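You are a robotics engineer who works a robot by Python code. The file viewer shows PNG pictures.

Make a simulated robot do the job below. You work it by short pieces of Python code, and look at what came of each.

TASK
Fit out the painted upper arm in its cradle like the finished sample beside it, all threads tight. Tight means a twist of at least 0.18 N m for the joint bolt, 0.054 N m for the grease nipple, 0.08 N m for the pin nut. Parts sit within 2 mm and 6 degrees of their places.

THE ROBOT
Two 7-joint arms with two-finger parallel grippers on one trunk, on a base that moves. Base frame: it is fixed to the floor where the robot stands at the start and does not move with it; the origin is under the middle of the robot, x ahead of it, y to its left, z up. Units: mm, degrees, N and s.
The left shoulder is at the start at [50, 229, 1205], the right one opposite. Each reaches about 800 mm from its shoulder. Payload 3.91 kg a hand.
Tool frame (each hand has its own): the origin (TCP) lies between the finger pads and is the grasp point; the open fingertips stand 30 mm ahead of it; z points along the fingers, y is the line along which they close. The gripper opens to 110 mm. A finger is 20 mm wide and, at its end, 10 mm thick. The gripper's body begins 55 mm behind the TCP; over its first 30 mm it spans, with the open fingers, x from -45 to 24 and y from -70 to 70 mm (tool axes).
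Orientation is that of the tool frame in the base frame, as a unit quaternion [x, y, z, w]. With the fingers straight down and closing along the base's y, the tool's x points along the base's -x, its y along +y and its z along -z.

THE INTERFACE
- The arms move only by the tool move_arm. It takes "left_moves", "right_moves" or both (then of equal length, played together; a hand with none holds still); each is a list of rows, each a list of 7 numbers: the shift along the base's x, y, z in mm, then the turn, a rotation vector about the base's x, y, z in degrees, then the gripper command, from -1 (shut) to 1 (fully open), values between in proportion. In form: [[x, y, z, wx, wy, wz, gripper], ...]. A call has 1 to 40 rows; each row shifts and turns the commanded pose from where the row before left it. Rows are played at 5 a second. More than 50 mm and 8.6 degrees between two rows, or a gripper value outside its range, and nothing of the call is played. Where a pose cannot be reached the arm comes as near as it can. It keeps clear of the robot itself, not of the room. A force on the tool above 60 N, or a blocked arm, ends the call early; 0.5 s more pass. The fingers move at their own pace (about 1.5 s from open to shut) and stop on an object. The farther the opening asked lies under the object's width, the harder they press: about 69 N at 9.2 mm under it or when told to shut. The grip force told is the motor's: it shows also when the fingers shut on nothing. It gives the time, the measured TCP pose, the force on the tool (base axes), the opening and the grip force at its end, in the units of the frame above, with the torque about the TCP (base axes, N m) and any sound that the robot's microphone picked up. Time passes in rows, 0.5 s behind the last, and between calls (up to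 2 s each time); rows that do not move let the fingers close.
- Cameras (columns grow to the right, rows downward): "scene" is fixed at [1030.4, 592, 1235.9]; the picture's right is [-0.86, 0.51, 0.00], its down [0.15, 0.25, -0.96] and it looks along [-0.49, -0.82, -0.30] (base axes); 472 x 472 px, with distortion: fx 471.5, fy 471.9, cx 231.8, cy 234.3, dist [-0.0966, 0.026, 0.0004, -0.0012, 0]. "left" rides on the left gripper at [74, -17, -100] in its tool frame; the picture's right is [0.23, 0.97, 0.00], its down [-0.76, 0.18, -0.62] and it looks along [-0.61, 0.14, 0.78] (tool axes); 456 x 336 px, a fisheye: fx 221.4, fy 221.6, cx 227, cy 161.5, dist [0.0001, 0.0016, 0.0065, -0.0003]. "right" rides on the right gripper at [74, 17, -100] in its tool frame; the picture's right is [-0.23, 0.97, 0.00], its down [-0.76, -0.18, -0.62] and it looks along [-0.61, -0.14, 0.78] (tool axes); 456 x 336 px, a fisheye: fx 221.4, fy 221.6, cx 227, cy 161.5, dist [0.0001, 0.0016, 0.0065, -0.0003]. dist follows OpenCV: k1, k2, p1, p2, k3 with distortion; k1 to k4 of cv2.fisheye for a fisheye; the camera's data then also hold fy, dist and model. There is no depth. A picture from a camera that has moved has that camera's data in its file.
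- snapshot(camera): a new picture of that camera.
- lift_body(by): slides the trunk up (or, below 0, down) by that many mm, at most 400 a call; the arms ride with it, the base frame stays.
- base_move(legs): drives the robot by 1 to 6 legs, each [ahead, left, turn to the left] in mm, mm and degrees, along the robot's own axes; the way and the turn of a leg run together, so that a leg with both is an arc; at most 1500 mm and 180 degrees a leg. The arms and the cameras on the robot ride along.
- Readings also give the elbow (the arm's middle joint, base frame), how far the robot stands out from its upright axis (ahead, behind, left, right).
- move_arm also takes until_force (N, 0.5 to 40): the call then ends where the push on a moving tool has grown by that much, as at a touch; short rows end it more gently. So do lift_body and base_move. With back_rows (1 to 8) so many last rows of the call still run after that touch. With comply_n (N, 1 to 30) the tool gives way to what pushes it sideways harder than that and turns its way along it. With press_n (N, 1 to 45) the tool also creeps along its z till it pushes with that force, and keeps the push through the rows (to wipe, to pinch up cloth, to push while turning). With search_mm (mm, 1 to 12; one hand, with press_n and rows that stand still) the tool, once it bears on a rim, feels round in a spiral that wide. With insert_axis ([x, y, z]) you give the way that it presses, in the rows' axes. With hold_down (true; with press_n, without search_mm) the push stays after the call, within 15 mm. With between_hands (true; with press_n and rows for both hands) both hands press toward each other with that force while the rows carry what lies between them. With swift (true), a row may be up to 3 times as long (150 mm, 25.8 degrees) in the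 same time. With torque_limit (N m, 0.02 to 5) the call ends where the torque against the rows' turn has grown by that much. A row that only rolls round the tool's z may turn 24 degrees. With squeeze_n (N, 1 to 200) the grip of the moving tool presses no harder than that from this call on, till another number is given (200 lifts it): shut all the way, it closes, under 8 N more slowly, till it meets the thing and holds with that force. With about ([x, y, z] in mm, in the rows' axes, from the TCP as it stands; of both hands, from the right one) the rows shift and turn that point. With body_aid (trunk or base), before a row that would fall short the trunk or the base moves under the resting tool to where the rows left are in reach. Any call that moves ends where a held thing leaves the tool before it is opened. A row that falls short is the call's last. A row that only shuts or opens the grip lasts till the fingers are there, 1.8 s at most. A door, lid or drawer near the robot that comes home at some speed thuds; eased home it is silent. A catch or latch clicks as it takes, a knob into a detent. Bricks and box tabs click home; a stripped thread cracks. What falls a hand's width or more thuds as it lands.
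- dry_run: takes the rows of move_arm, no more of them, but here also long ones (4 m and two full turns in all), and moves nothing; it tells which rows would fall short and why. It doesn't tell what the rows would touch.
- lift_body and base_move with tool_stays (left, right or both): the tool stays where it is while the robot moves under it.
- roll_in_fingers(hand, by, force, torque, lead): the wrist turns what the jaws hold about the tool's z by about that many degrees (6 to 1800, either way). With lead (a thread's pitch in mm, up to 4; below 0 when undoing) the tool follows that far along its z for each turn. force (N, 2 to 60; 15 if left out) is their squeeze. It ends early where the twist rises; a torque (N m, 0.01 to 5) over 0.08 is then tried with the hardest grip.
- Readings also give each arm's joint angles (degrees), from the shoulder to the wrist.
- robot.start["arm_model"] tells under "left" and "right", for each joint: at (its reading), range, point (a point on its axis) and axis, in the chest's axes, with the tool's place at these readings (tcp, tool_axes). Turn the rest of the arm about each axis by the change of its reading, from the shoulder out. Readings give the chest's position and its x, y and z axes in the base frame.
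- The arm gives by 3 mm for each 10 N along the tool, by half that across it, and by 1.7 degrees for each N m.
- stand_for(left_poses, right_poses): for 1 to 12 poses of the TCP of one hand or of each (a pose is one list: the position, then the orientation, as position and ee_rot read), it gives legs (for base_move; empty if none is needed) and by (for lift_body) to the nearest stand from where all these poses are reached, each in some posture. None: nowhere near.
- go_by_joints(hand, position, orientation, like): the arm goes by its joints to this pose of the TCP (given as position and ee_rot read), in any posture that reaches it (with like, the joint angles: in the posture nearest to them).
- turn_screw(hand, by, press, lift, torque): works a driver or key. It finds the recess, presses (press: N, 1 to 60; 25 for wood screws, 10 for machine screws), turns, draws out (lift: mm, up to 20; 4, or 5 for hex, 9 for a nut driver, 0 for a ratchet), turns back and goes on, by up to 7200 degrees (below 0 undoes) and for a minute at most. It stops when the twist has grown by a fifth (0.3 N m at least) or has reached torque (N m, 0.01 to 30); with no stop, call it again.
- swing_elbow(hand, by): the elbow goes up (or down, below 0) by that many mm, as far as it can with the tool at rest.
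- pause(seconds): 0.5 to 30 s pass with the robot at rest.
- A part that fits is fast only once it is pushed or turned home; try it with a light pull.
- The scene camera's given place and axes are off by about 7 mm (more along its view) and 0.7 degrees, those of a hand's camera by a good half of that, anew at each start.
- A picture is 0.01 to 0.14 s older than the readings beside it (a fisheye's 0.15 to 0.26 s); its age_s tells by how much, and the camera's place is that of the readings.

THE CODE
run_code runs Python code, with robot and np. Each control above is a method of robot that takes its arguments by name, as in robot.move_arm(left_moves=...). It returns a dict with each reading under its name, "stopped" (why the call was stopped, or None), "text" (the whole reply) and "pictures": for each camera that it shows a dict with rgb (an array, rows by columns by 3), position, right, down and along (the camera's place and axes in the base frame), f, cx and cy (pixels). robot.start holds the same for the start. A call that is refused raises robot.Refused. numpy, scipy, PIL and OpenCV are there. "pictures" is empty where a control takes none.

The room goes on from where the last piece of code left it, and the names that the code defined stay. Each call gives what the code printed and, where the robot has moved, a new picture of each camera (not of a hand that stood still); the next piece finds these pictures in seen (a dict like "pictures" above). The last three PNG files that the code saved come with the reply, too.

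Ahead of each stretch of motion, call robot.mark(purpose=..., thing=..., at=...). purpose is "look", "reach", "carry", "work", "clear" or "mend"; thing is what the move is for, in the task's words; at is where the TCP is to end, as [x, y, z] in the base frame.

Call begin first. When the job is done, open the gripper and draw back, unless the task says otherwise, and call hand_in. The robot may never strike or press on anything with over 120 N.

Request:
begin()

```text
The code runs in /workdir/runs/start0.
time_s: 0.0
left_position: [473.2, 97.1, 1164.3]
left_ee_rot: [0.001, 1.0, 0.0, 0.0]
left_wrist_force: [-0.6, 0.3, 0.0]
left_ft_torque: [-0.01, 0.02, 0.0]
left_finger_gap: 110.1
left_finger_force: 0.2
left_joint angles: [106.7, 26.4, -86.2, 87.5, -75.3, 101.7, -116.9]
left_elbow: [323.8, 348.9, 1287.9]
right_position: [378.2, -170.9, 1247.0]
right_ee_rot: [0.001, 1.0, 0.0, 0.0]
right_wrist_force: [-0.8, -0.1, 0.6]
right_ft_torque: [0.02, 0.02, 0.01]
right_finger_gap: 110.1
right_finger_force: 0.0
right_joint angles: [119.6, 42.4, -82.8, 103.9, -60.8, 109.8, -111.9]
right_elbow: [261.3, -422.8, 1328.3]
trunk travel left (down, up): [-425.0, 78.0]
robot x, y, heading: [2.1, 1.2, 0.1]
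stands out: [520.0, 295.0, 412.0, 487.0]
chest position: [0.2, 0.5, 1205.2]
chest axes: [[1.0, 0.0, 0.0], [0.0, 1.0, 0.0], [0.0, 0.0, 1.0]]
at 0 s; pictures: scene, right, left
```

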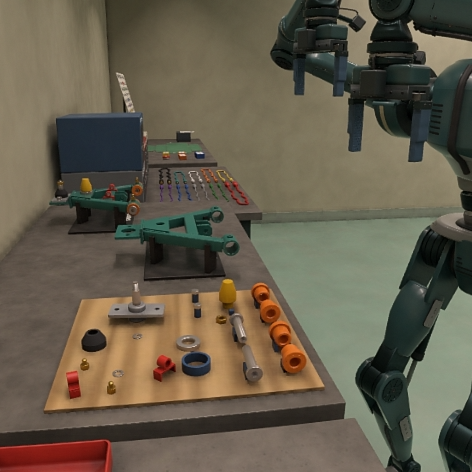

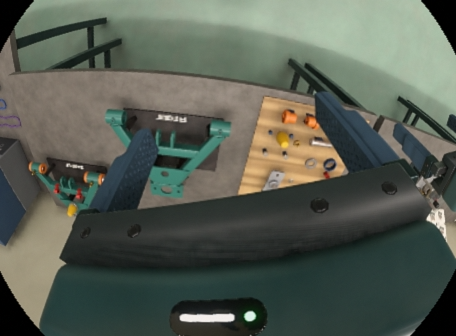

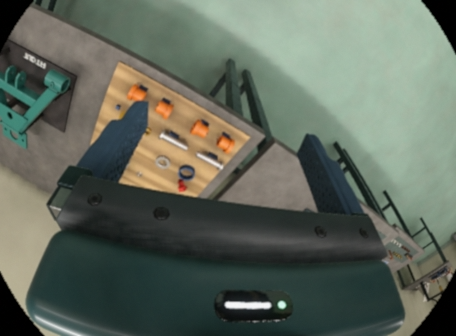

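```python
import numpy as np, cv2, json
from PIL import Image
print(robot.start.keys())
for k,v in robot.start.items():
    if k not in ('pictures','text'): print(k, v)
P=robot.start['pictures']
for c,p in P.items():
    print(c,{k:(v if k!='rgb' else v.shape) for k,v in p.items()})
def crop(p,x0,y0,x1,y1,s,name):
    im=p['rgb'] if isinstance(p,dict) else p
    im=im[y0:y1,x0:x1]
    im=cv2.resize(im,None,fx=s,fy=s,interpolation=cv2.INTER_CUBIC)
    Image.fromarray(im).save(name)
crop(P['scene'],30,260,340,420,4,'a.png')
crop(P['scene'],40,160,260,290,6,'b.png')
crop(P['right'],0,80,350,230,4,'c.png')
```

```text
dict_keys(['stopped', 'text', 'time_s', 'left_position', 'left_ee_rot', 'left_wrist_force', 'left_ft_torque', 'left_finger_gap', 'left_finger_force', 'left_joint angles', 'left_elbow', 'right_position', 'right_ee_rot', 'right_wrist_force', 'right_ft_torque', 'right_finger_gap', 'right_finger_force', 'right_joint angles', 'right_elbow', 'trunk travel left (down, up)', 'robot x, y, heading', 'stands out', 'chest position', 'chest axes', 'pictures', 'arm_model'])
stopped None
time_s 0.0
left_position [473.2, 97.1, 1164.3]
left_ee_rot [0.001, 1.0, 0.0, 0.0]
left_wrist_force [-0.6, 0.3, 0.0]
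left_ft_torque [-0.01, 0.02, 0.0]
left_finger_gap 110.1
left_finger_force 0.2
left_joint angles [106.7, 26.4, -86.2, 87.5, -75.3, 101.7, -116.9]
left_elbow [323.8, 348.9, 1287.9]
right_position [378.2, -170.9, 1247.0]
right_ee_rot [0.001, 1.0, 0.0, 0.0]
right_wrist_force [-0.8, -0.1, 0.6]
right_ft_torque [0.02, 0.02, 0.01]
right_finger_gap 110.1
right_finger_force 0.0
right_joint angles [119.6, 42.4, -82.8, 103.9, -60.8, 109.8, -111.9]
right_elbow [261.3, -422.8, 1328.3]
trunk travel left (down, up) [-425.0, 78.0]
robot x, y, heading [2.1, 1.2, 0.1]
stands out [520.0, 295.0, 412.0, 487.0]
chest position [0.2, 0.5, 1205.2]
chest axes [[1.0, 0.0, 0.0], [0.0, 1.0, 0.0], [0.0, 0.0, 1.0]]
arm_model {'left': {'at': [106.72, 26.44, -86.19, 87.49, -75.28, 101.68, -116.91], 'range': [[-66.0, 170.0], [-23.0, 147.0], [-147.0, 147.0], [2.0, 144.0], [-164.0, 164.0], [-115.0, 115.0], [-172.0, 172.0]], 'point': [[50.0, 164.6, 0.0], [50.0, 229.0, 0.0], [129.8, 270.4, 24.0], [324.0, 349.1, 83.7], [383.3, 275.0, 108.1], [473.8, 96.9, 149.4], [473.8, 96.9, 94.4]], 'axis': [[0.0, -1.0, 0.0], [-0.2876, 0.0, 0.9577], [-0.8576, -0.4452, -0.2576], [0.3154, -0.0595, -0.9471], [-0.4435, 0.8731, -0.2026], [0.8916, 0.4529, 0.0001], [-0.0001, 0.0001, 1.0]], 'slides': [False, False, False, False, False, False, False], 'tcp': [473.8, 96.9, -40.6], 'tool_axes': [[-1.0, -0.0003, -0.0001], [-0.0003, 1.0, -0.0001], [0.0001, -0.0001, -1.0]]}, 'right': {'at': [119.58, 42.37, -82.82, 103.86, -60.79, 109.78, -111.89], 'range': [[-66.0, 170.0], [-23.0, 147.0], [-147.0, 147.0], [2.0, 144.0], [-164.0, 164.0], [-115.0, 115.0], [-172.0, 172.0]], 'point': [[50.0, -164.6, 0.0], [50.0, -229.0, 0.0], [109.8, -291.7, 33.9], [259.6, -423.2, 121.8], [308.2, -349.0, 163.5], [379.8, -170.9, 232.6], [379.8, -170.9, 177.6]],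 'axis': [[0.0, -1.0, 0.0], [0.4936, 0.0, -0.8697], [0.6426, -0.6739, 0.3647], [-0.563, -0.0923, 0.8213], [0.3508, 0.8731, 0.3386], [-0.9279, 0.3728, 0.0], [0.0, 0.0001, -1.0]], 'slides': [False, False, False, False, False, False, False], 'tcp': [379.8, -170.9, 42.6], 'tool_axes': [[-1.0, -0.0001, 0.0], [-0.0001, 1.0, 0.0001], [0.0, 0.0001, -1.0]]}}
scene {'position': array([1030.4,  592. , 1235.9]), 'right': array([-0.8604,  0.5097,  0.    ]), 'down': array([ 0.1505,  0.254 , -0.9554]), 'along': array([-0.487 , -0.822 , -0.2952]), 'f': 471.5, 'cx': 231.8, 'cy': 234.3, 'fy': 471.9, 'dist': array([-0.0966,  0.026 ,  0.0004, -0.0012,  0.    ]), 'model': 'radial', 'age_s': 0.093, 'rgb': (472, 472, 3)}
right {'position': array([ 306.4, -152.3, 1347.5]), 'right': array([2.275e-01, 9.738e-01, 9.000e-04]), 'down': array([ 0.761 , -0.1784,  0.6237]), 'along': array([ 0.6075, -0.1411, -0.7817]), 'f': 221.4, 'cx': 227.0, 'cy': 161.5, 'fy': 221.6, 'dist': array([ 0.0001,  0.0016,  0.0065, -0.0003]), 'model': 'fisheye', 'age_s': 0.232, 'rgb': (336, 456, 3)}
left {'position': array([ 400.2,   81.3, 1265.5]), 'right': array([-0.2278,  0.9737, -0.0024]), 'down': array([0.7612, 0.1797, 0.6232]), 'along': array([ 0.6072,  0.1401, -0.7821]), 'f': 221.4, 'cx': 227.0, 'cy': 161.5, 'fy': 221.6, 'dist': array([ 0.0001,  0.0016,  0.0065, -0.0003]), 'model': 'fisheye', 'age_s': 0.189, 'rgb': (336, 456, 3)}
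at 0 s; pictures: a.png, b.png, c.png
```

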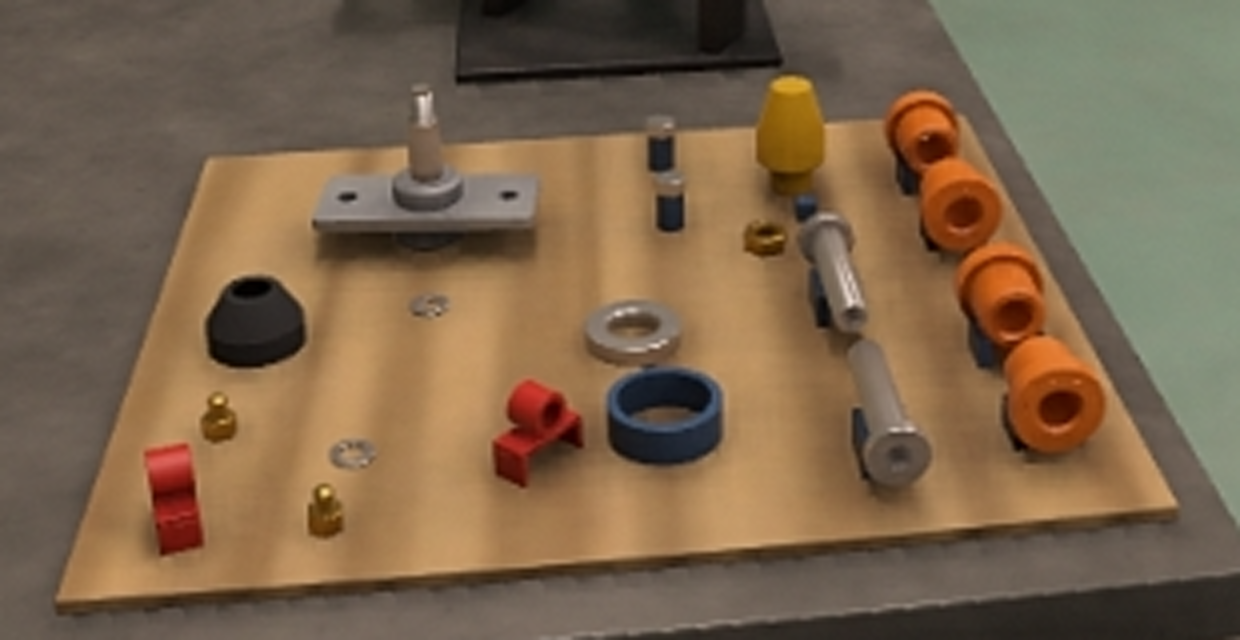

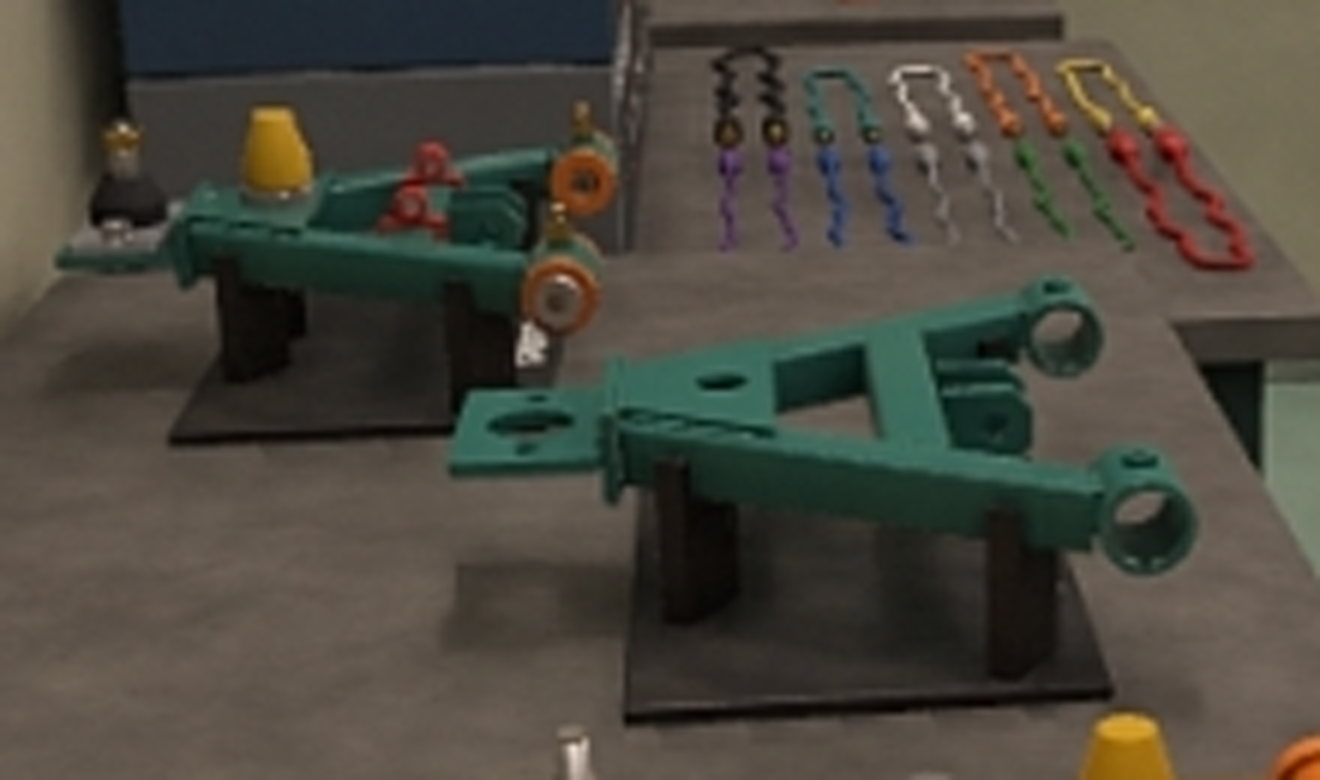

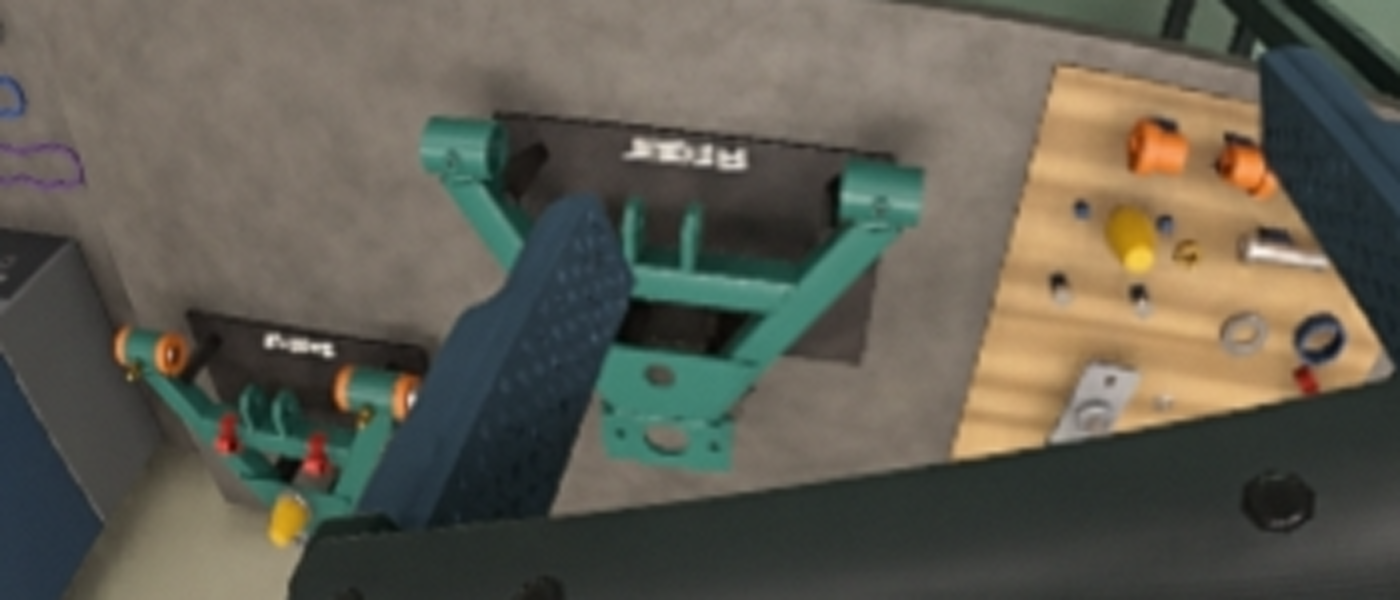

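```python
from scipy.spatial.transform import Rotation as Rot
from scipy.optimize import least_squares
import pickle, os
def Rcam(p): return np.array([p['right'],p['down'],p['along']],float)
def Rn(p):
    R=Rcam(p); u,s,vt=np.linalg.svd(R); return u@vt
def Kof(p): return np.array([[p['f'],0,p['cx']],[0,p.get('fy',p['f']),p['cy']],[0,0,1.]])
def proj(p,X):
    X=np.atleast_2d(np.array(X,float))
    c=(X-np.array(p['position']))@Rn(p).T
    d=np.array(p['dist'],float)
    if p['model']=='fisheye':
        r=np.hypot(c[:,0],c[:,1]); th=np.arctan2(r,c[:,2])
        td=th*(1+d[0]*th**2+d[1]*th**4+d[2]*th**6+d[3]*th**8)
        s=td/np.maximum(r,1e-9); x=c[:,0]*s; y=c[:,1]*s
    else:
        a=c[:,0]/c[:,2]; b=c[:,1]/c[:,2]; r2=a*a+b*b
        k=1+d[0]*r2+d[1]*r2**2+d[4]*r2**3
        x=a*k+2*d[2]*a*b+d[3]*(r2+2*a*a); y=b*k+d[2]*(r2+2*b*b)+2*d[3]*a*b
    return np.c_[x*p['f']+p['cx'],y*p.get('fy',p['f'])+p['cy']]
def ray(p,uv):
    uv=np.atleast_2d(np.array(uv,float))
    d=np.array(p['dist'],float)
    if p['model']=='fisheye':
        x=(uv[:,0]-p['cx'])/p['f']; y=(uv[:,1]-p['cy'])/p['fy']
        td=np.hypot(x,y); th=td.copy()
        for i in range(20):
            th=td/(1+d[0]*th**2+d[1]*th**4+d[2]*th**6+d[3]*th**8)
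        s=np.sin(th)/np.maximum(td,1e-9)
        c=np.c_[x*s,y*s,np.cos(th)]
    else:
        n=cv2.undistortPoints(uv.reshape(-1,1,2),Kof(p),d).reshape(-1,2)
        c=np.c_[n,np.ones(len(n))]; c/=np.linalg.norm(c,axis=1)[:,None]
    return c@Rn(p)
def onz(p,uv,z):
    r=ray(p,uv); o=np.array(p['position'],float)
    t=(z-o[2])/r[:,2]
    X=o+r*t[:,None]
    return X[0] if len(X)==1 else X
def tri(*obs):
    A=np.zeros((3,3));b=np.zeros(3)
    for p,uv in obs:
        r=ray(p,uv)[0]; M=np.eye(3)-np.outer(r,r); A+=M; b+=M@np.array(p['position'])
    X=np.linalg.solve(A,b)
    return X.round(1),[np.round(proj(p,X)[0]-uv,1).tolist() for p,uv in obs]
def snap(cam,n=6):
    ims=[];p=None
    for i in range(n):
        r=robot.snapshot(camera=cam); p=dict(r['pictures'][cam]); ims.append(p['rgb'].astype(np.float32))
    p['rgb']=np.clip(np.mean(ims,0)+.5,0,255).astype(np.uint8)
    return p
def crop(p,x0,y0,x1,y1,s,name,grid=True,gain=1.0,marks=None):
    im=p['rgb'] if isinstance(p,dict) else p
    im=im[y0:y1,x0:x1]
    im=cv2.resize(im,None,fx=s,fy=s,interpolation=cv2.INTER_LANCZOS4)
    if gain!=1: im=np.clip(255*(im/255.)**(1/gain),0,255).astype(np.uint8)
    im=np.ascontiguousarray(im)
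    if grid:
        st=10 if s>=5 else 20
        for x in range((x0//st+1)*st,x1,st):
            X=int((x-x0+.5)*s); cv2.line(im,(X,0),(X,8),(255,255,0),1); cv2.putText(im,str(x),(X-12,20),0,0.38,(255,255,0),1)
        for y in range((y0//st+1)*st,y1,st):
            Y=int((y-y0+.5)*s); cv2.line(im,(0,Y),(8,Y),(255,255,0),1); cv2.putText(im,str(y),(10,Y+4),0,0.38,(255,255,0),1)
    if marks is not None:
        for u,v in marks:
            cv2.circle(im,(int((u-x0+.5)*s),int((v-y0+.5)*s)),1,(255,0,255),-1)
    Image.fromarray(im).save(name)
S0=snap('scene',12); R0=snap('right',8); L0=snap('left',8)
print(robot.snapshot(camera='scene')['text'])
crop(S0,45,165,155,240,12,'a.png',gain=1.3)
crop(R0,20,150,120,230,12,'b.png',gain=1.3)
crop(L0,90,55,260,205,7,'c.png')
```

```text
taken
at 0 s; pictures: a.png, b.png, c.png
```

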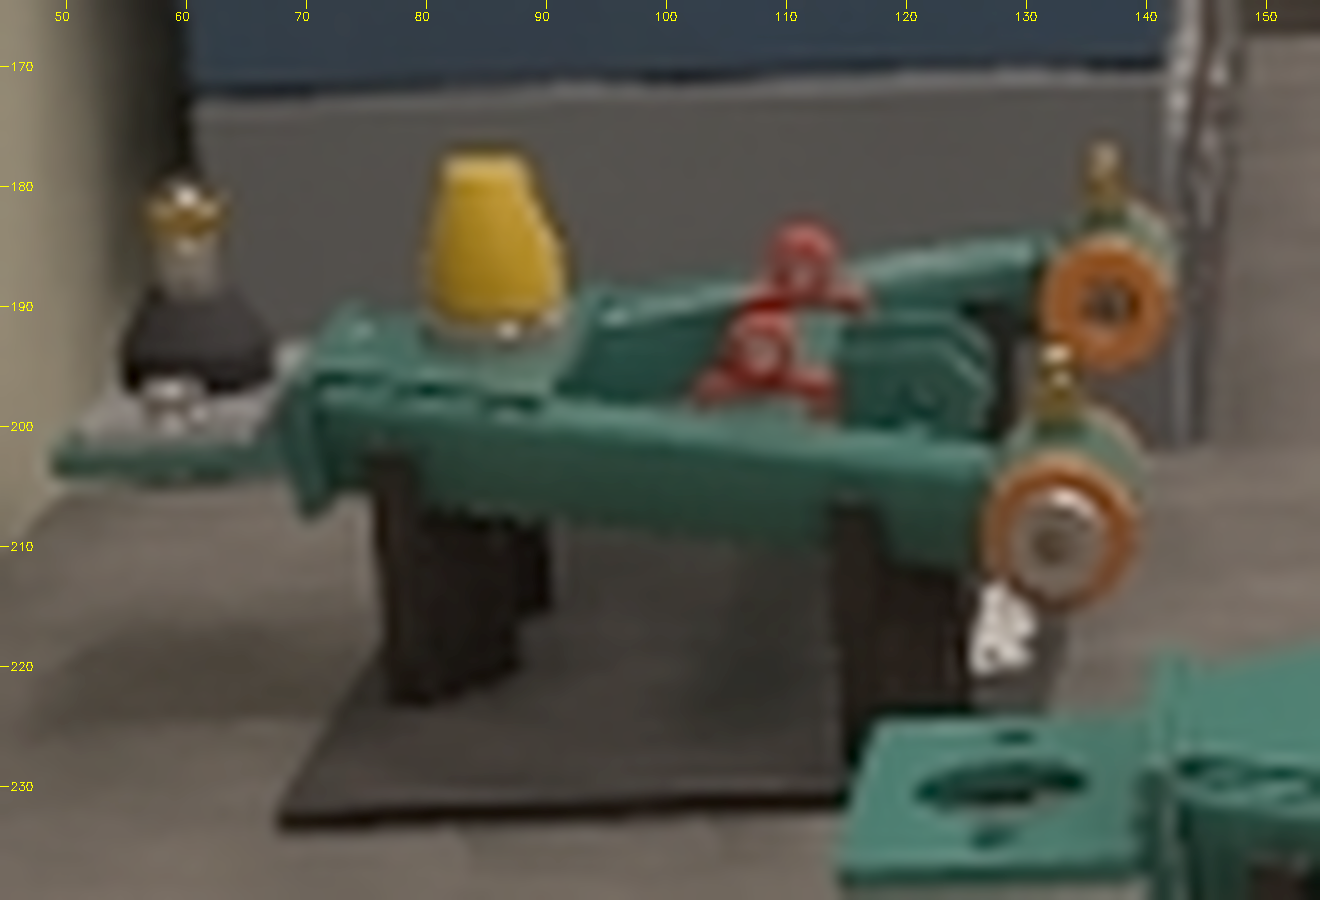

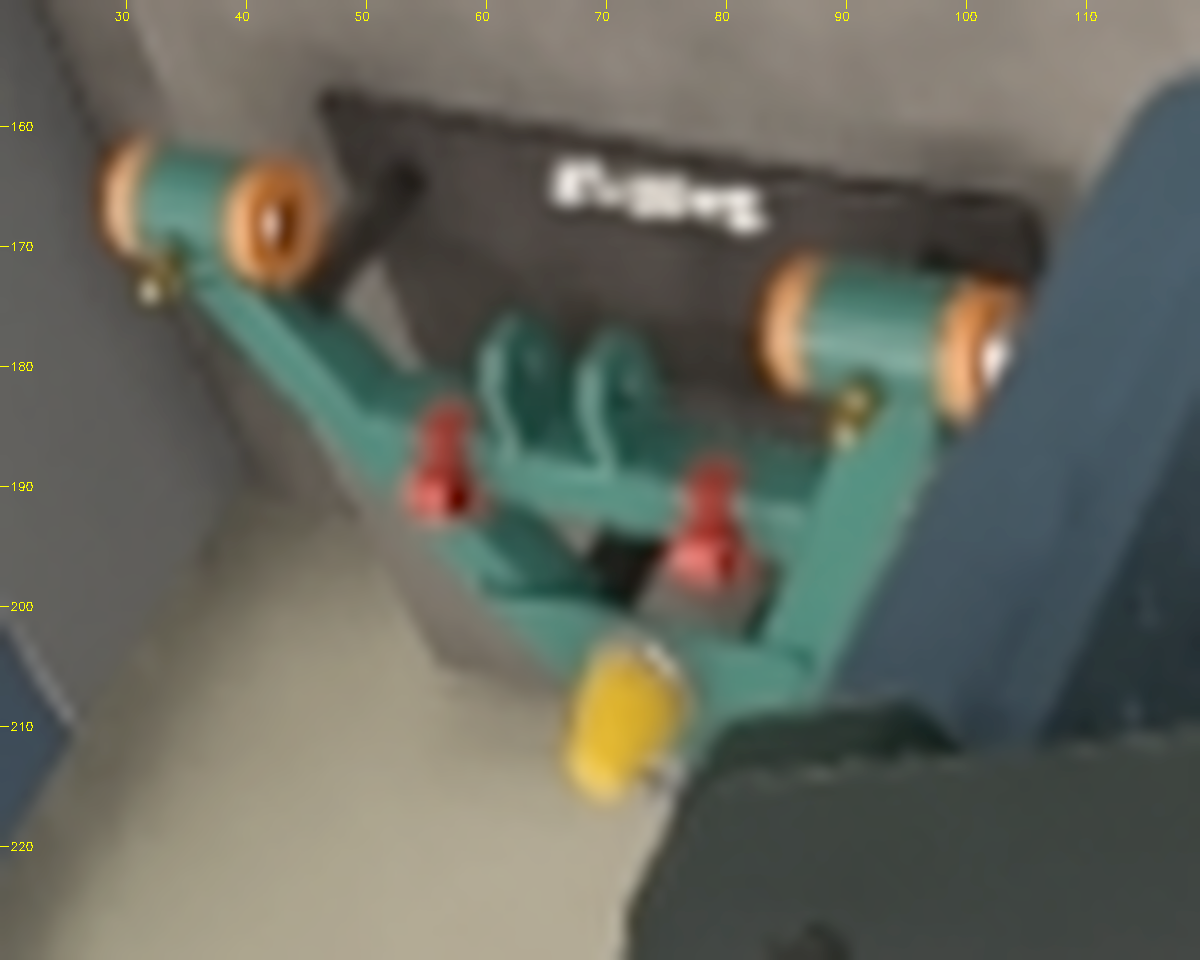

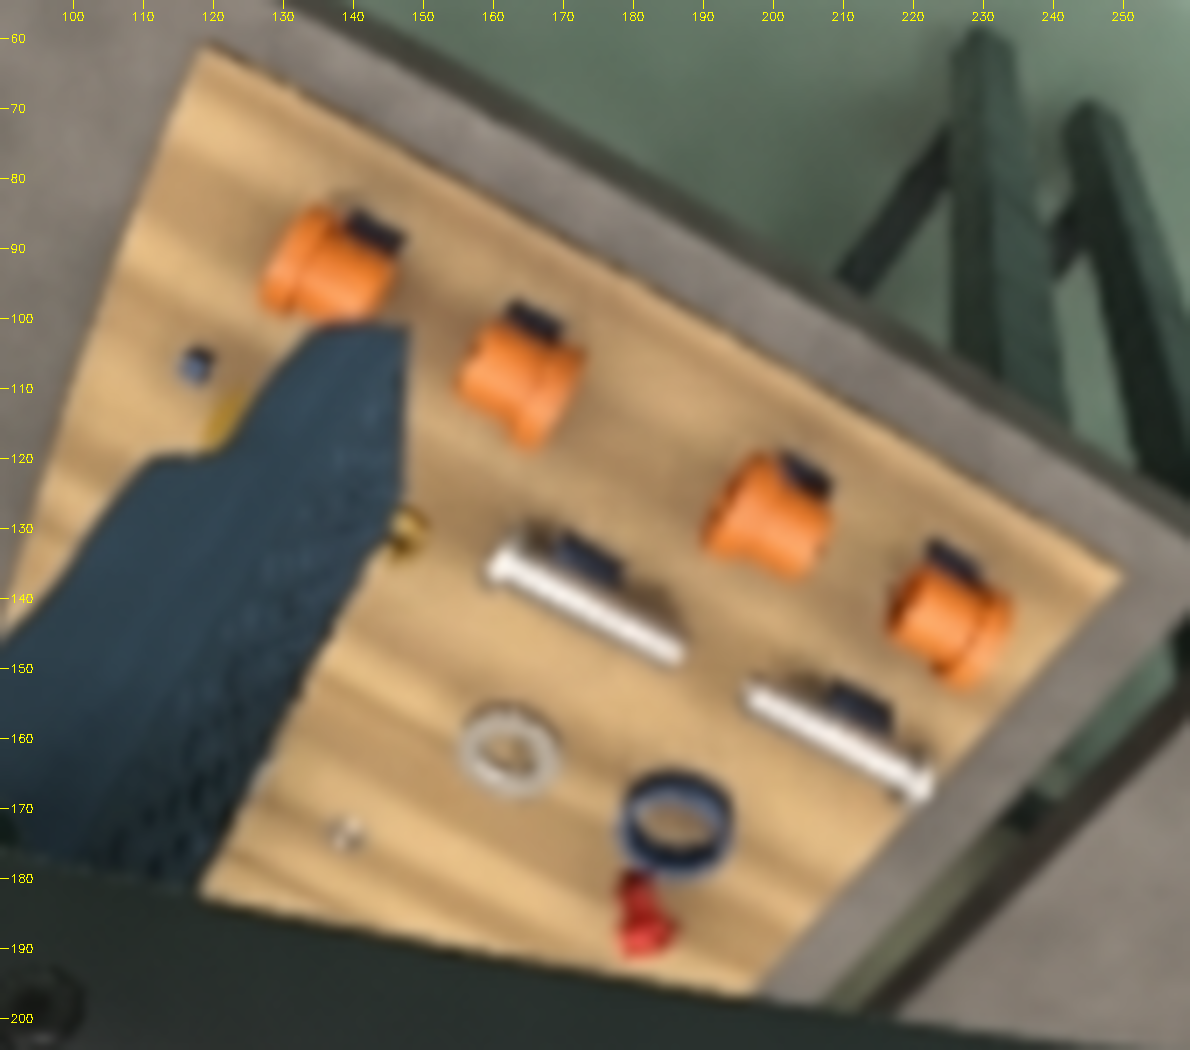

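```python
crop(S0,170,270,330,400,8,'a.png',gain=1.2)
crop(S0,35,270,195,420,8,'b.png',gain=1.2)
crop(R0,230,85,360,200,9,'c.png')
```

```text
at 0 s; pictures: a.png, b.png, c.png
```

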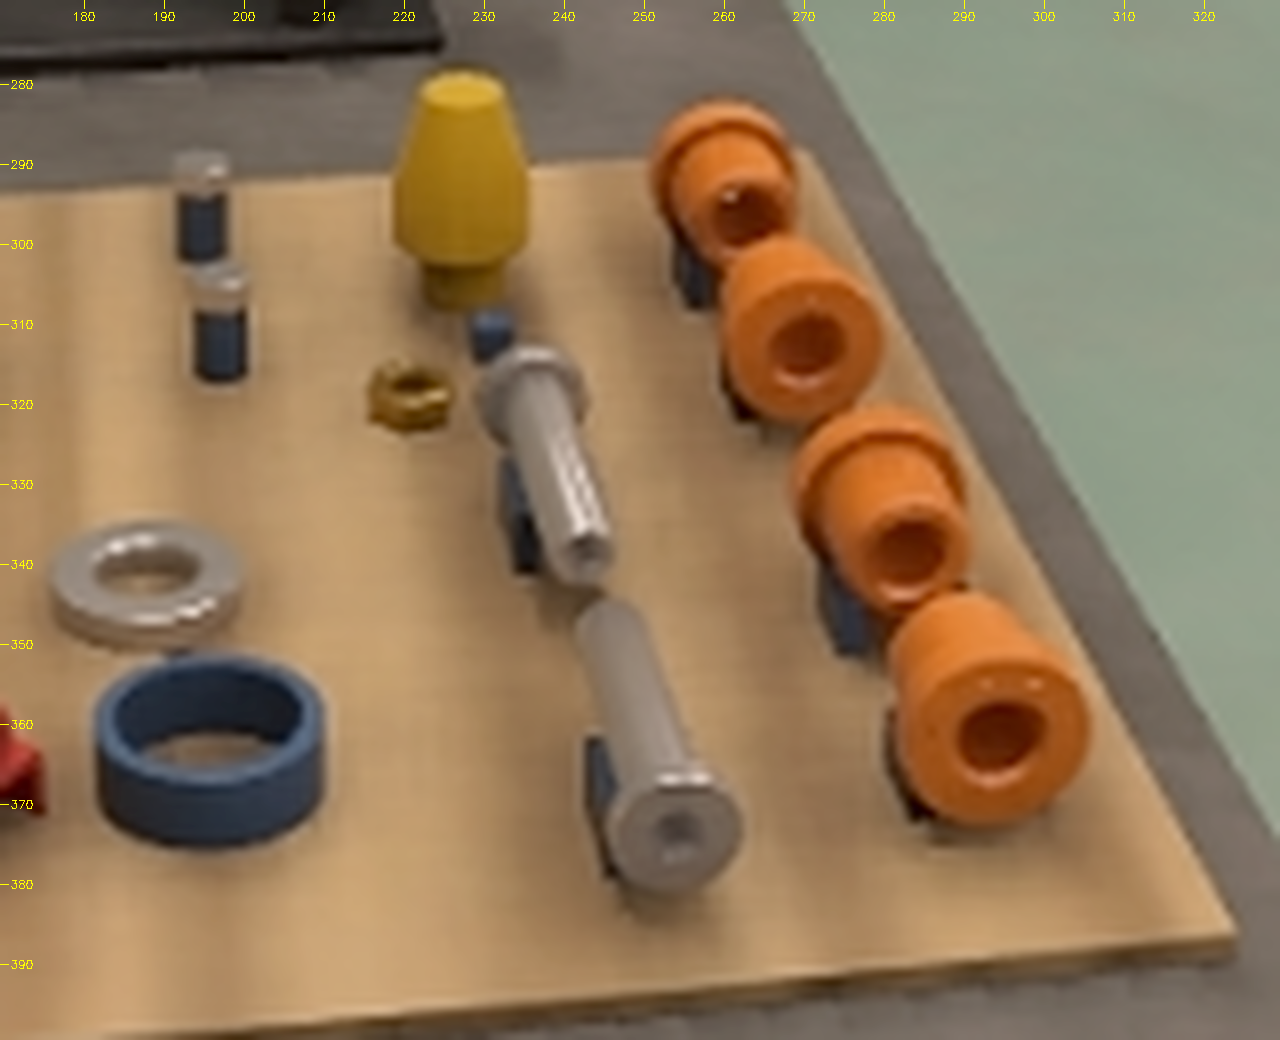

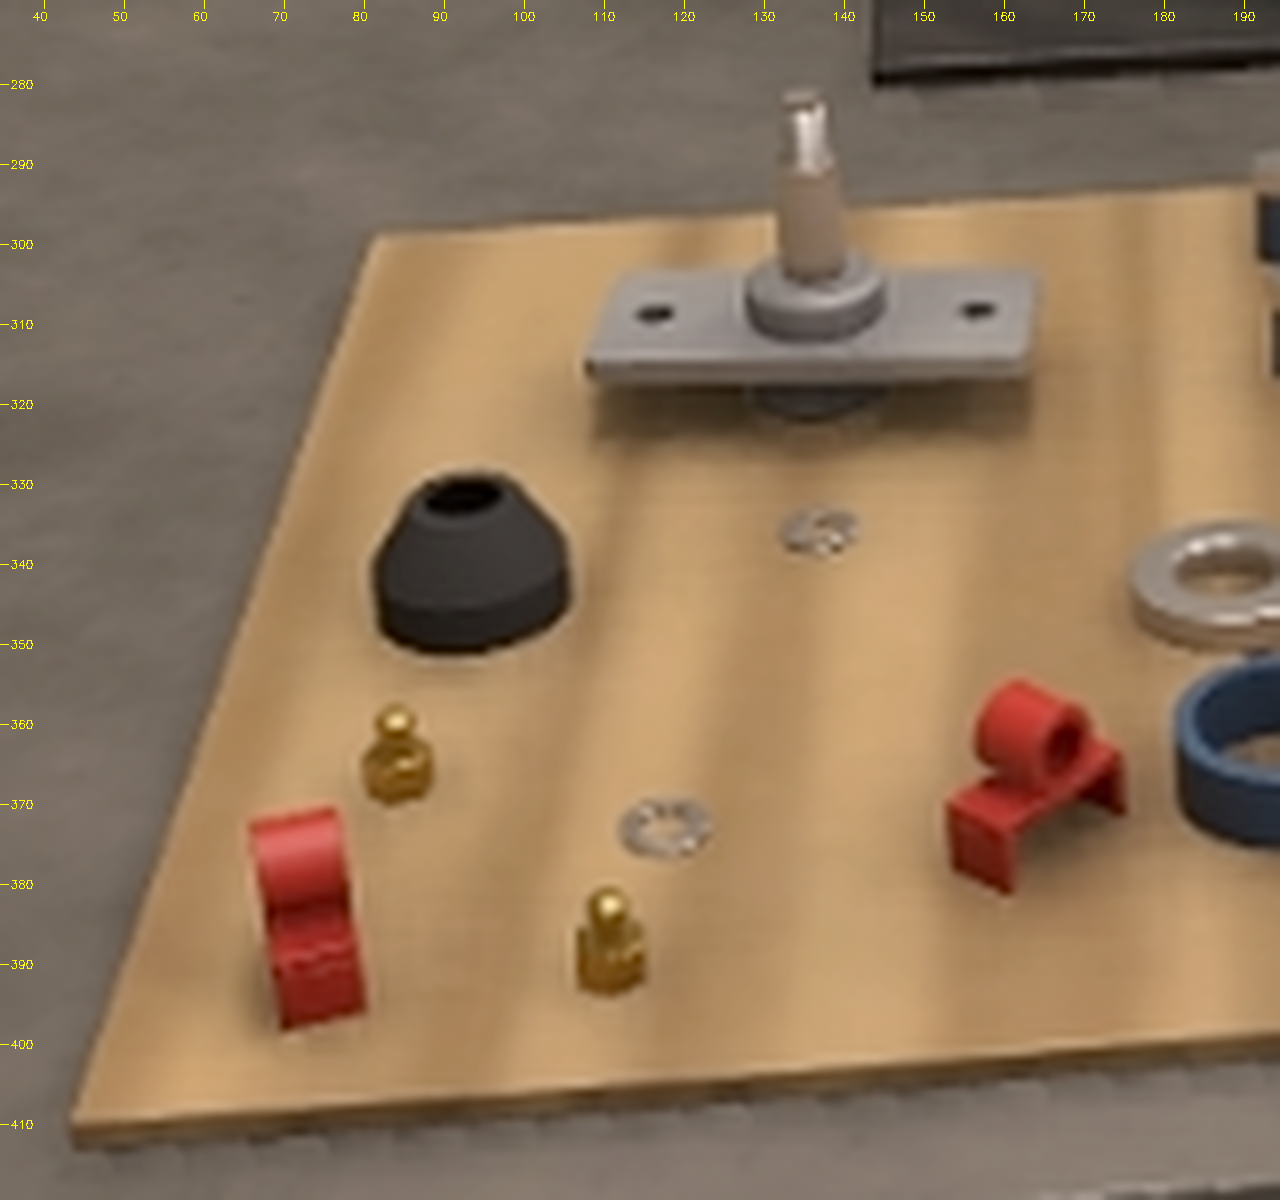

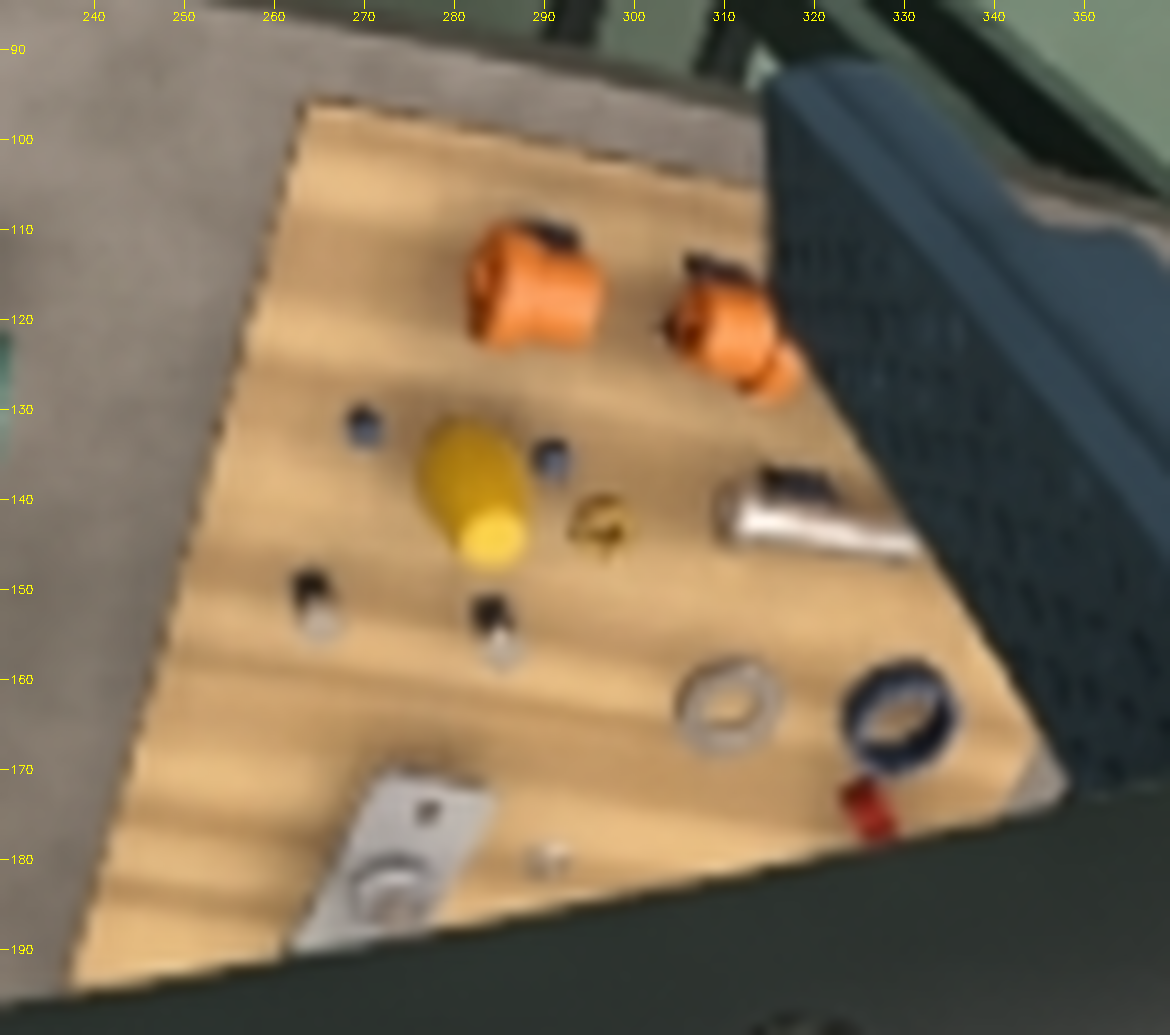

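```python
crop(S0,105,195,250,290,9,'a.png',gain=1.3)
crop(R0,95,95,245,210,8,'b.png',gain=1.2)
crop(L0,0,30,100,160,9,'c.png',gain=1.2)
```

```text
at 0 s; pictures: a.png, b.png, c.png
```

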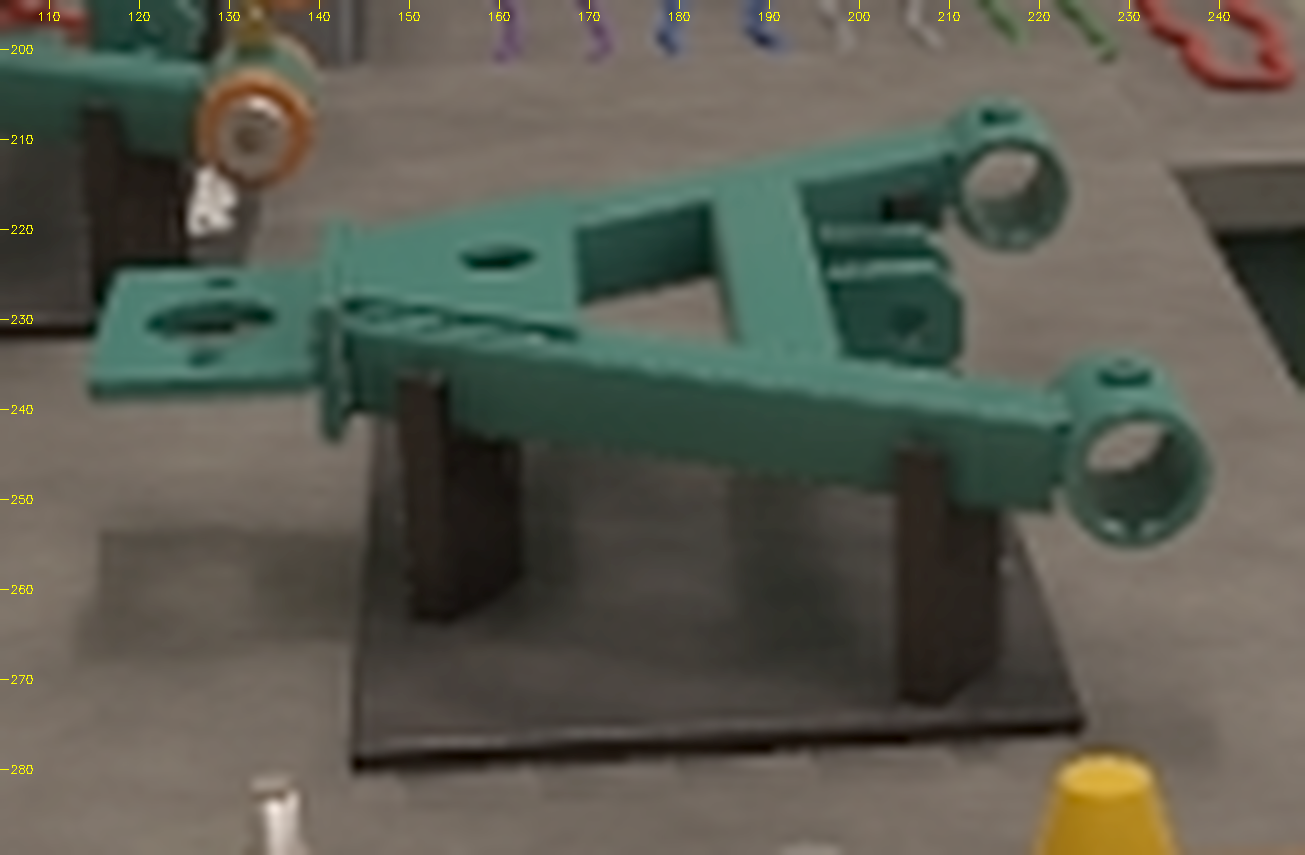

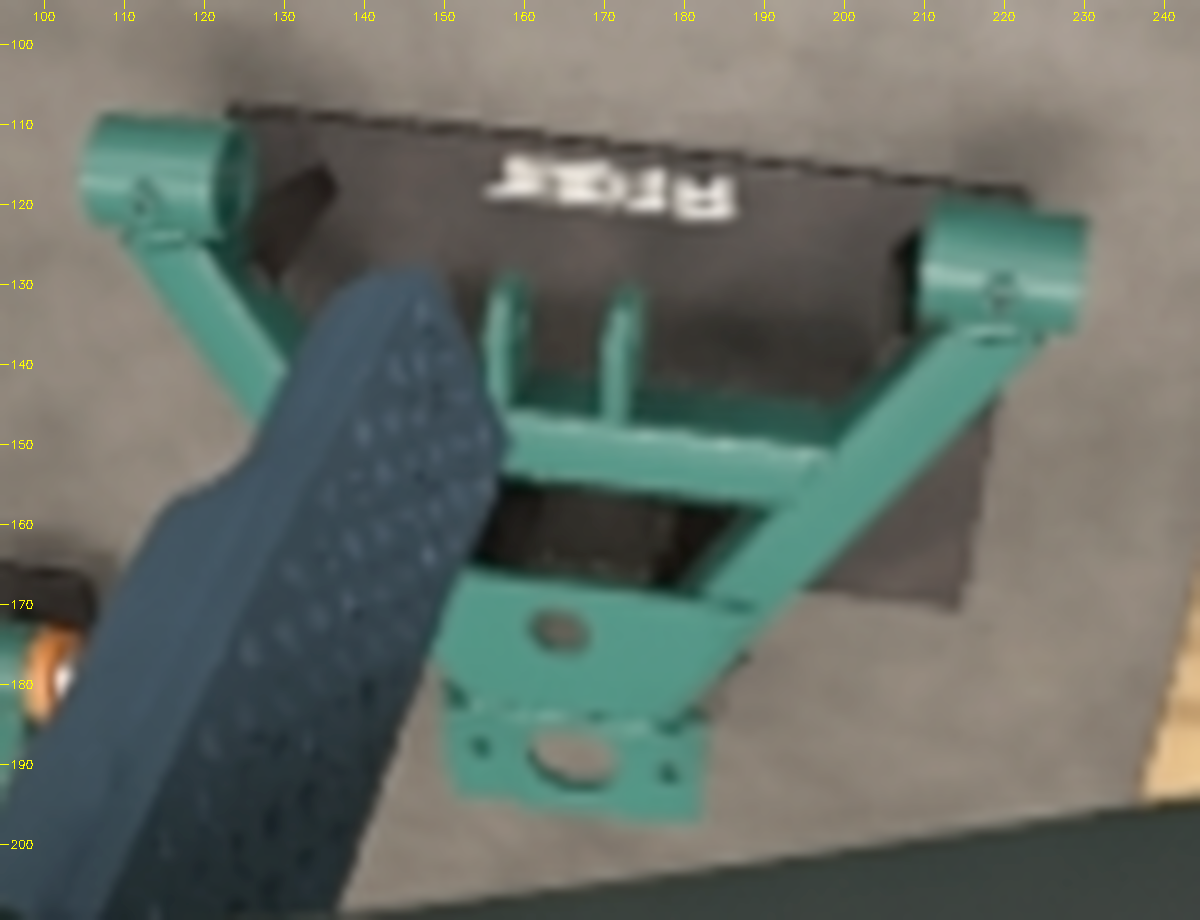

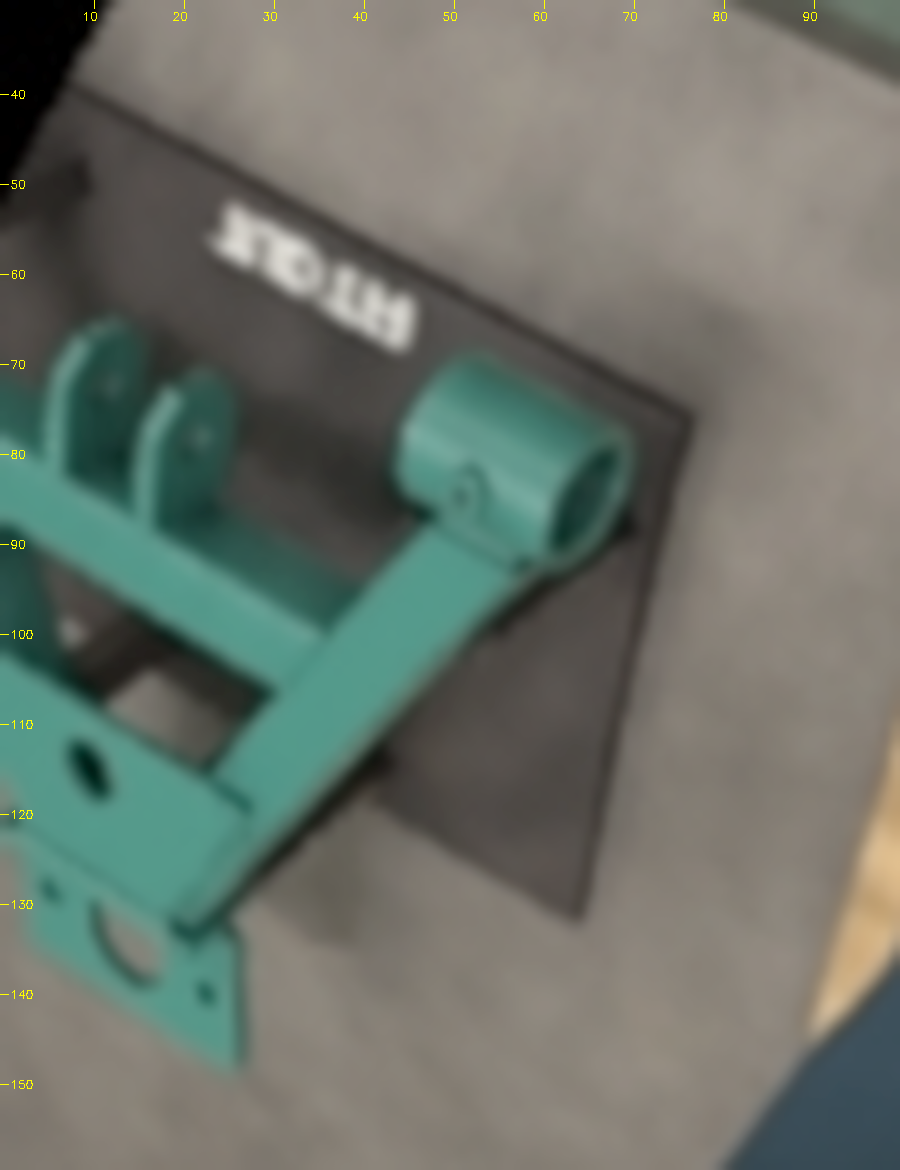

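```python
pts={
'board nr':[(S0,(270.3,288.3)),(R0,(263.7,95.7)),(L0,(118.6,60.8))],
'board nl':[(S0,(324.2,386)),(L0,(250,137))],
'ring':[(S0,(187.8,340.5)),(R0,(310.5,163)),(L0,(162.2,162))],
'bluering':[(S0,(195.8,359.3)),(R0,(329.8,164.7)),(L0,(186.2,173))],
'nut':[(S0,(221,318)),(R0,(296.3,142.8)),(L0,(147.3,130.8))],
'washer1':[(S0,(137,336)),(R0,(290.4,180)),(L0,(138.8,173.7))],
'bump top':[(S0,(227.2,280.8)),(R0,(284.2,144.2))],
'bolt1':[(S0,(194.8,290)),(R0,(265,153.8))],
'bolt2':[(S0,(197,304)),(R0,(285.3,156.8))],
'jhole':[(S0,(156.8,308.2)),(R0,(277.1,174.7))],
'nipL':[(S0,(229.6,236)),(R0,(219.7,131)),(L0,(51.5,84.5))],
'nipR':[(S0,(215.4,207.4)),(R0,(112.3,119.8))],
'bumphole':[(S0,(159.8,223)),(R0,(164.3,173.3)),(L0,(9.5,115))],
'jointhole':[(S0,(128,229.6)),(R0,(166,189)),(L0,(14.3,133.5))],
'boltL':[(S0,(127.2,234.2)),(R0,(178.1,191.1)),(L0,(22.4,139.8))],
'boltR':[(S0,(129.1,225.9)),(R0,(154.6,187.7)),(L0,(5.2,128.4))],
'cradle nl':[(S0,(224.8,274.5)),(R0,(223,118)),(L0,(76.8,75.5))],
'cradle fl':[(S0,(143.8,278.8)),(R0,(214.3,170.5)),(L0,(64.2,132))],
'S nipR':[(S0,(136.5,177.5)),(R0,(32,173.7))],
'S nipL':[(S0,(132.5,194)),(R0,(90,185.6))],
'S bump':[(S0,(84.8,178.3)),(R0,(69.5,213.8))],
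'S clipR':[(S0,(111.3,186.3)),(R0,(56.5,190.7))],
'S clipL':[(S0,(108,193.3)),(R0,(78.7,195.7))],
}
for k,v in pts.items(): print(k,*tri(*v))
```

```text
board nr [ 520.3 -111.8  853.5] [[1.6, 1.0], [-0.1, 2.0], [-0.6, -1.1]]
board nl [643.6 188.5 851.1] [[0.8, 0.3], [-0.5, 0.2]]
ring [ 7.543e+02 -1.000e-01  8.584e+02] [[2.8, 1.9], [-0.3, 1.4], [-0.6, 0.0]]
bluering [771.1  62.4 863.8] [[3.3, 2.0], [-0.4, 1.3], [-0.7, 0.2]]
nut [672.1 -40.8 857.8] [[2.5, 1.9], [0.1, 1.6], [-1.2, -0.4]]
washer1 [815.5 -64.2 852.2] [[2.3, 1.9], [-0.2, 1.2], [-0.5, 0.0]]
bump top [634.4 -84.8 904.1] [[2.2, 1.1], [-0.8, 1.6]]
bolt1 [ 675.3 -134.8  875.8] [[2.1, 1.3], [-0.7, 1.6]]
bolt2 [698.3 -80.1 875.5] [[2.2, 1.2], [-0.7, 1.4]]
jhole [ 762.9 -107.8  871.6] [[1.9, 1.3], [-0.5, 1.2]]
nipL [ 548.7 -224.   935.5] [[1.5, 1.7], [0.4, 3.1], [-1.0, -1.8]]
nipR [ 453.5 -457.4  936.2] [[1.7, 1.2], [-0.8, 2.2]]
bumphole [ 637.  -394.5  933.7] [[1.2, 2.2], [0.6, 2.3], [-1.4, -1.0]]
jointhole [ 704.9 -422.   919.4] [[1.3, 2.9], [0.8, 2.0], [-1.9, -0.5]]
boltL [ 718.3 -389.5  920.6] [[1.1, 2.3], [0.6, 1.8], [-1.4, -0.6]]
boltR [ 692.1 -454.   920.2] [[1.0, 2.1], [0.6, 1.9], [-1.3, -0.8]]
cradle nl [ 561.2 -221.   851.4] [[2.0, 1.9], [0.3, 2.6], [-1.2, -1.2]]
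cradle fl [ 721.9 -285.9  852.1] [[1.2, 1.9], [0.6, 1.4], [-1.3, -0.6]]
S nipR [ 520.6 -872.1  955.1] [[1.2, 1.6], [-0.6, 1.8]]
S nipL [ 615.  -640.4  954.4] [[1.4, 1.7], [-0.6, 2.0]]
S bump [ 702.6 -810.8  979. ] [[1.3, 2.1], [-0.5, 2.0]]
S clipR [ 618.7 -829.8  943.5] [[1.2, 1.7], [-0.5, 1.8]]
S clipL [ 656.4 -738.2  942.9] [[1.3, 1.7], [-0.5, 1.7]]
at 0 s; pictures: none, as the robot has not moved
```

```python
TH=np.radians(-22.2)
U=np.array([np.cos(TH),np.sin(TH),0]);V=np.array([-np.sin(TH),np.cos(TH),0]);Z=np.array([0,0,1.])
RT=np.array([U,V,Z]).T
def toT(X): return np.array(X,float)@RT
def toB(X): return np.array(X,float)@RT.T
np.set_printoptions(precision=2,suppress=True,linewidth=170)
for k,v in pts.items(): print(k,toT(tri(*v)[0]))
off=np.array([2.5,1.9])*1.3
for k,uv,z in [('boot',(92.4,331.4),878),('nip1',(84,360),870),('nip2',(110.5,382.5),870),('w2',(117.7,373),853),('clip1',(163.5,361.5),872),('clip2',(72,377),872),('pin',(134.6,281.5),920),('fl',(44,409.5),852),('fr',(81.5,299),852)]:
    print(k,toT(onz(S0,np.array(uv)+off,z)))
for uv in [(246,232),(345,402)]: print('edge',toT(onz(S0,np.array(uv)+off,847)))
def ony(p,uv,y):
    r=ray(p,uv)[0];o=p['position'];return o+r*(y-o[1])/r[1]
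for uv in [(357,378),(402,285),(425,228),(462,215),(434,110),(445,165),(380,450)]: print(uv,ony(S0,uv,0),ony(S0,uv,80))
crop(S0,300,0,472,472,2,'a.png',gain=1.4)
crop(R0,0,0,456,200,3,'b.png',gain=1.4)
crop(L0,0,0,456,200,3,'c.png',gain=1.4)
```

```text
board nr [523.97  93.08 853.5 ]
board nl [524.67 417.7  851.1 ]
ring [698.42 284.91 858.4 ]
bluering [690.36 349.13 863.8 ]
nut [637.69 216.17 857.8 ]
washer1 [779.3  248.69 852.2 ]
bump top [619.41 161.19 904.1 ]
bolt1 [676.17 130.35 875.8 ]
bolt2 [676.8  189.68 875.5 ]
jhole [747.08 188.45 871.6 ]
nipL [592.66  -0.07 935.5 ]
nipR [ 592.71 -252.14  936.2 ]
bumphole [ 738.84 -124.57  933.7 ]
jointhole [ 812.09 -124.38  919.4 ]
boltL [812.22 -89.22 920.6 ]
boltR [ 812.33 -158.84  920.2 ]
cradle nl [603.1    7.43 851.4 ]
cradle fl [776.41   8.06 852.1 ]
S nipR [ 811.52 -610.75  955.1 ]
S nipL [ 811.38 -360.56  954.4 ]
S bump [ 956.87 -485.22  979.  ]
S clipR [ 886.37 -534.52  943.5 ]
S clipL [ 886.66 -435.46  942.9 ]
boot [843.43 273.64 878.  ]
nip1 [847.79 341.19 870.  ]
nip2 [805.91 400.34 870.  ]
w2 [801.23 353.64 853.  ]
clip1 [736.34 362.6  872.  ]
clip2 [857.39 384.6  872.  ]
pin [779.91 185.1  920.  ]
fl [888.45 422.59 852.  ]
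fr [887.87  94.96 852.  ]
edge [ 497.58 -298.77  847.  ]
edge [505.54 455.45 847.  ]
(357, 378) [372.95   0.   658.53] [461.79  80.   736.55]
(402, 285) [264.72   0.   846.82] [368.19  80.   899.4 ]
(425, 228) [211.44   0.   963.34] [ 322.11   80.   1000.17]
(462, 215) [ 83.38   0.   974.43] [ 211.35   80.   1009.76]
(434, 110) [ 225.      0.   1203.07] [ 333.84   80.   1207.5 ]
(445, 165) [ 169.37    0.   1092.15] [ 285.73   80.   1111.58]
(380, 450) [264.49   0.   415.01] [367.99  80.   525.94]
at 0 s; pictures: a.png, b.png, c.png
```

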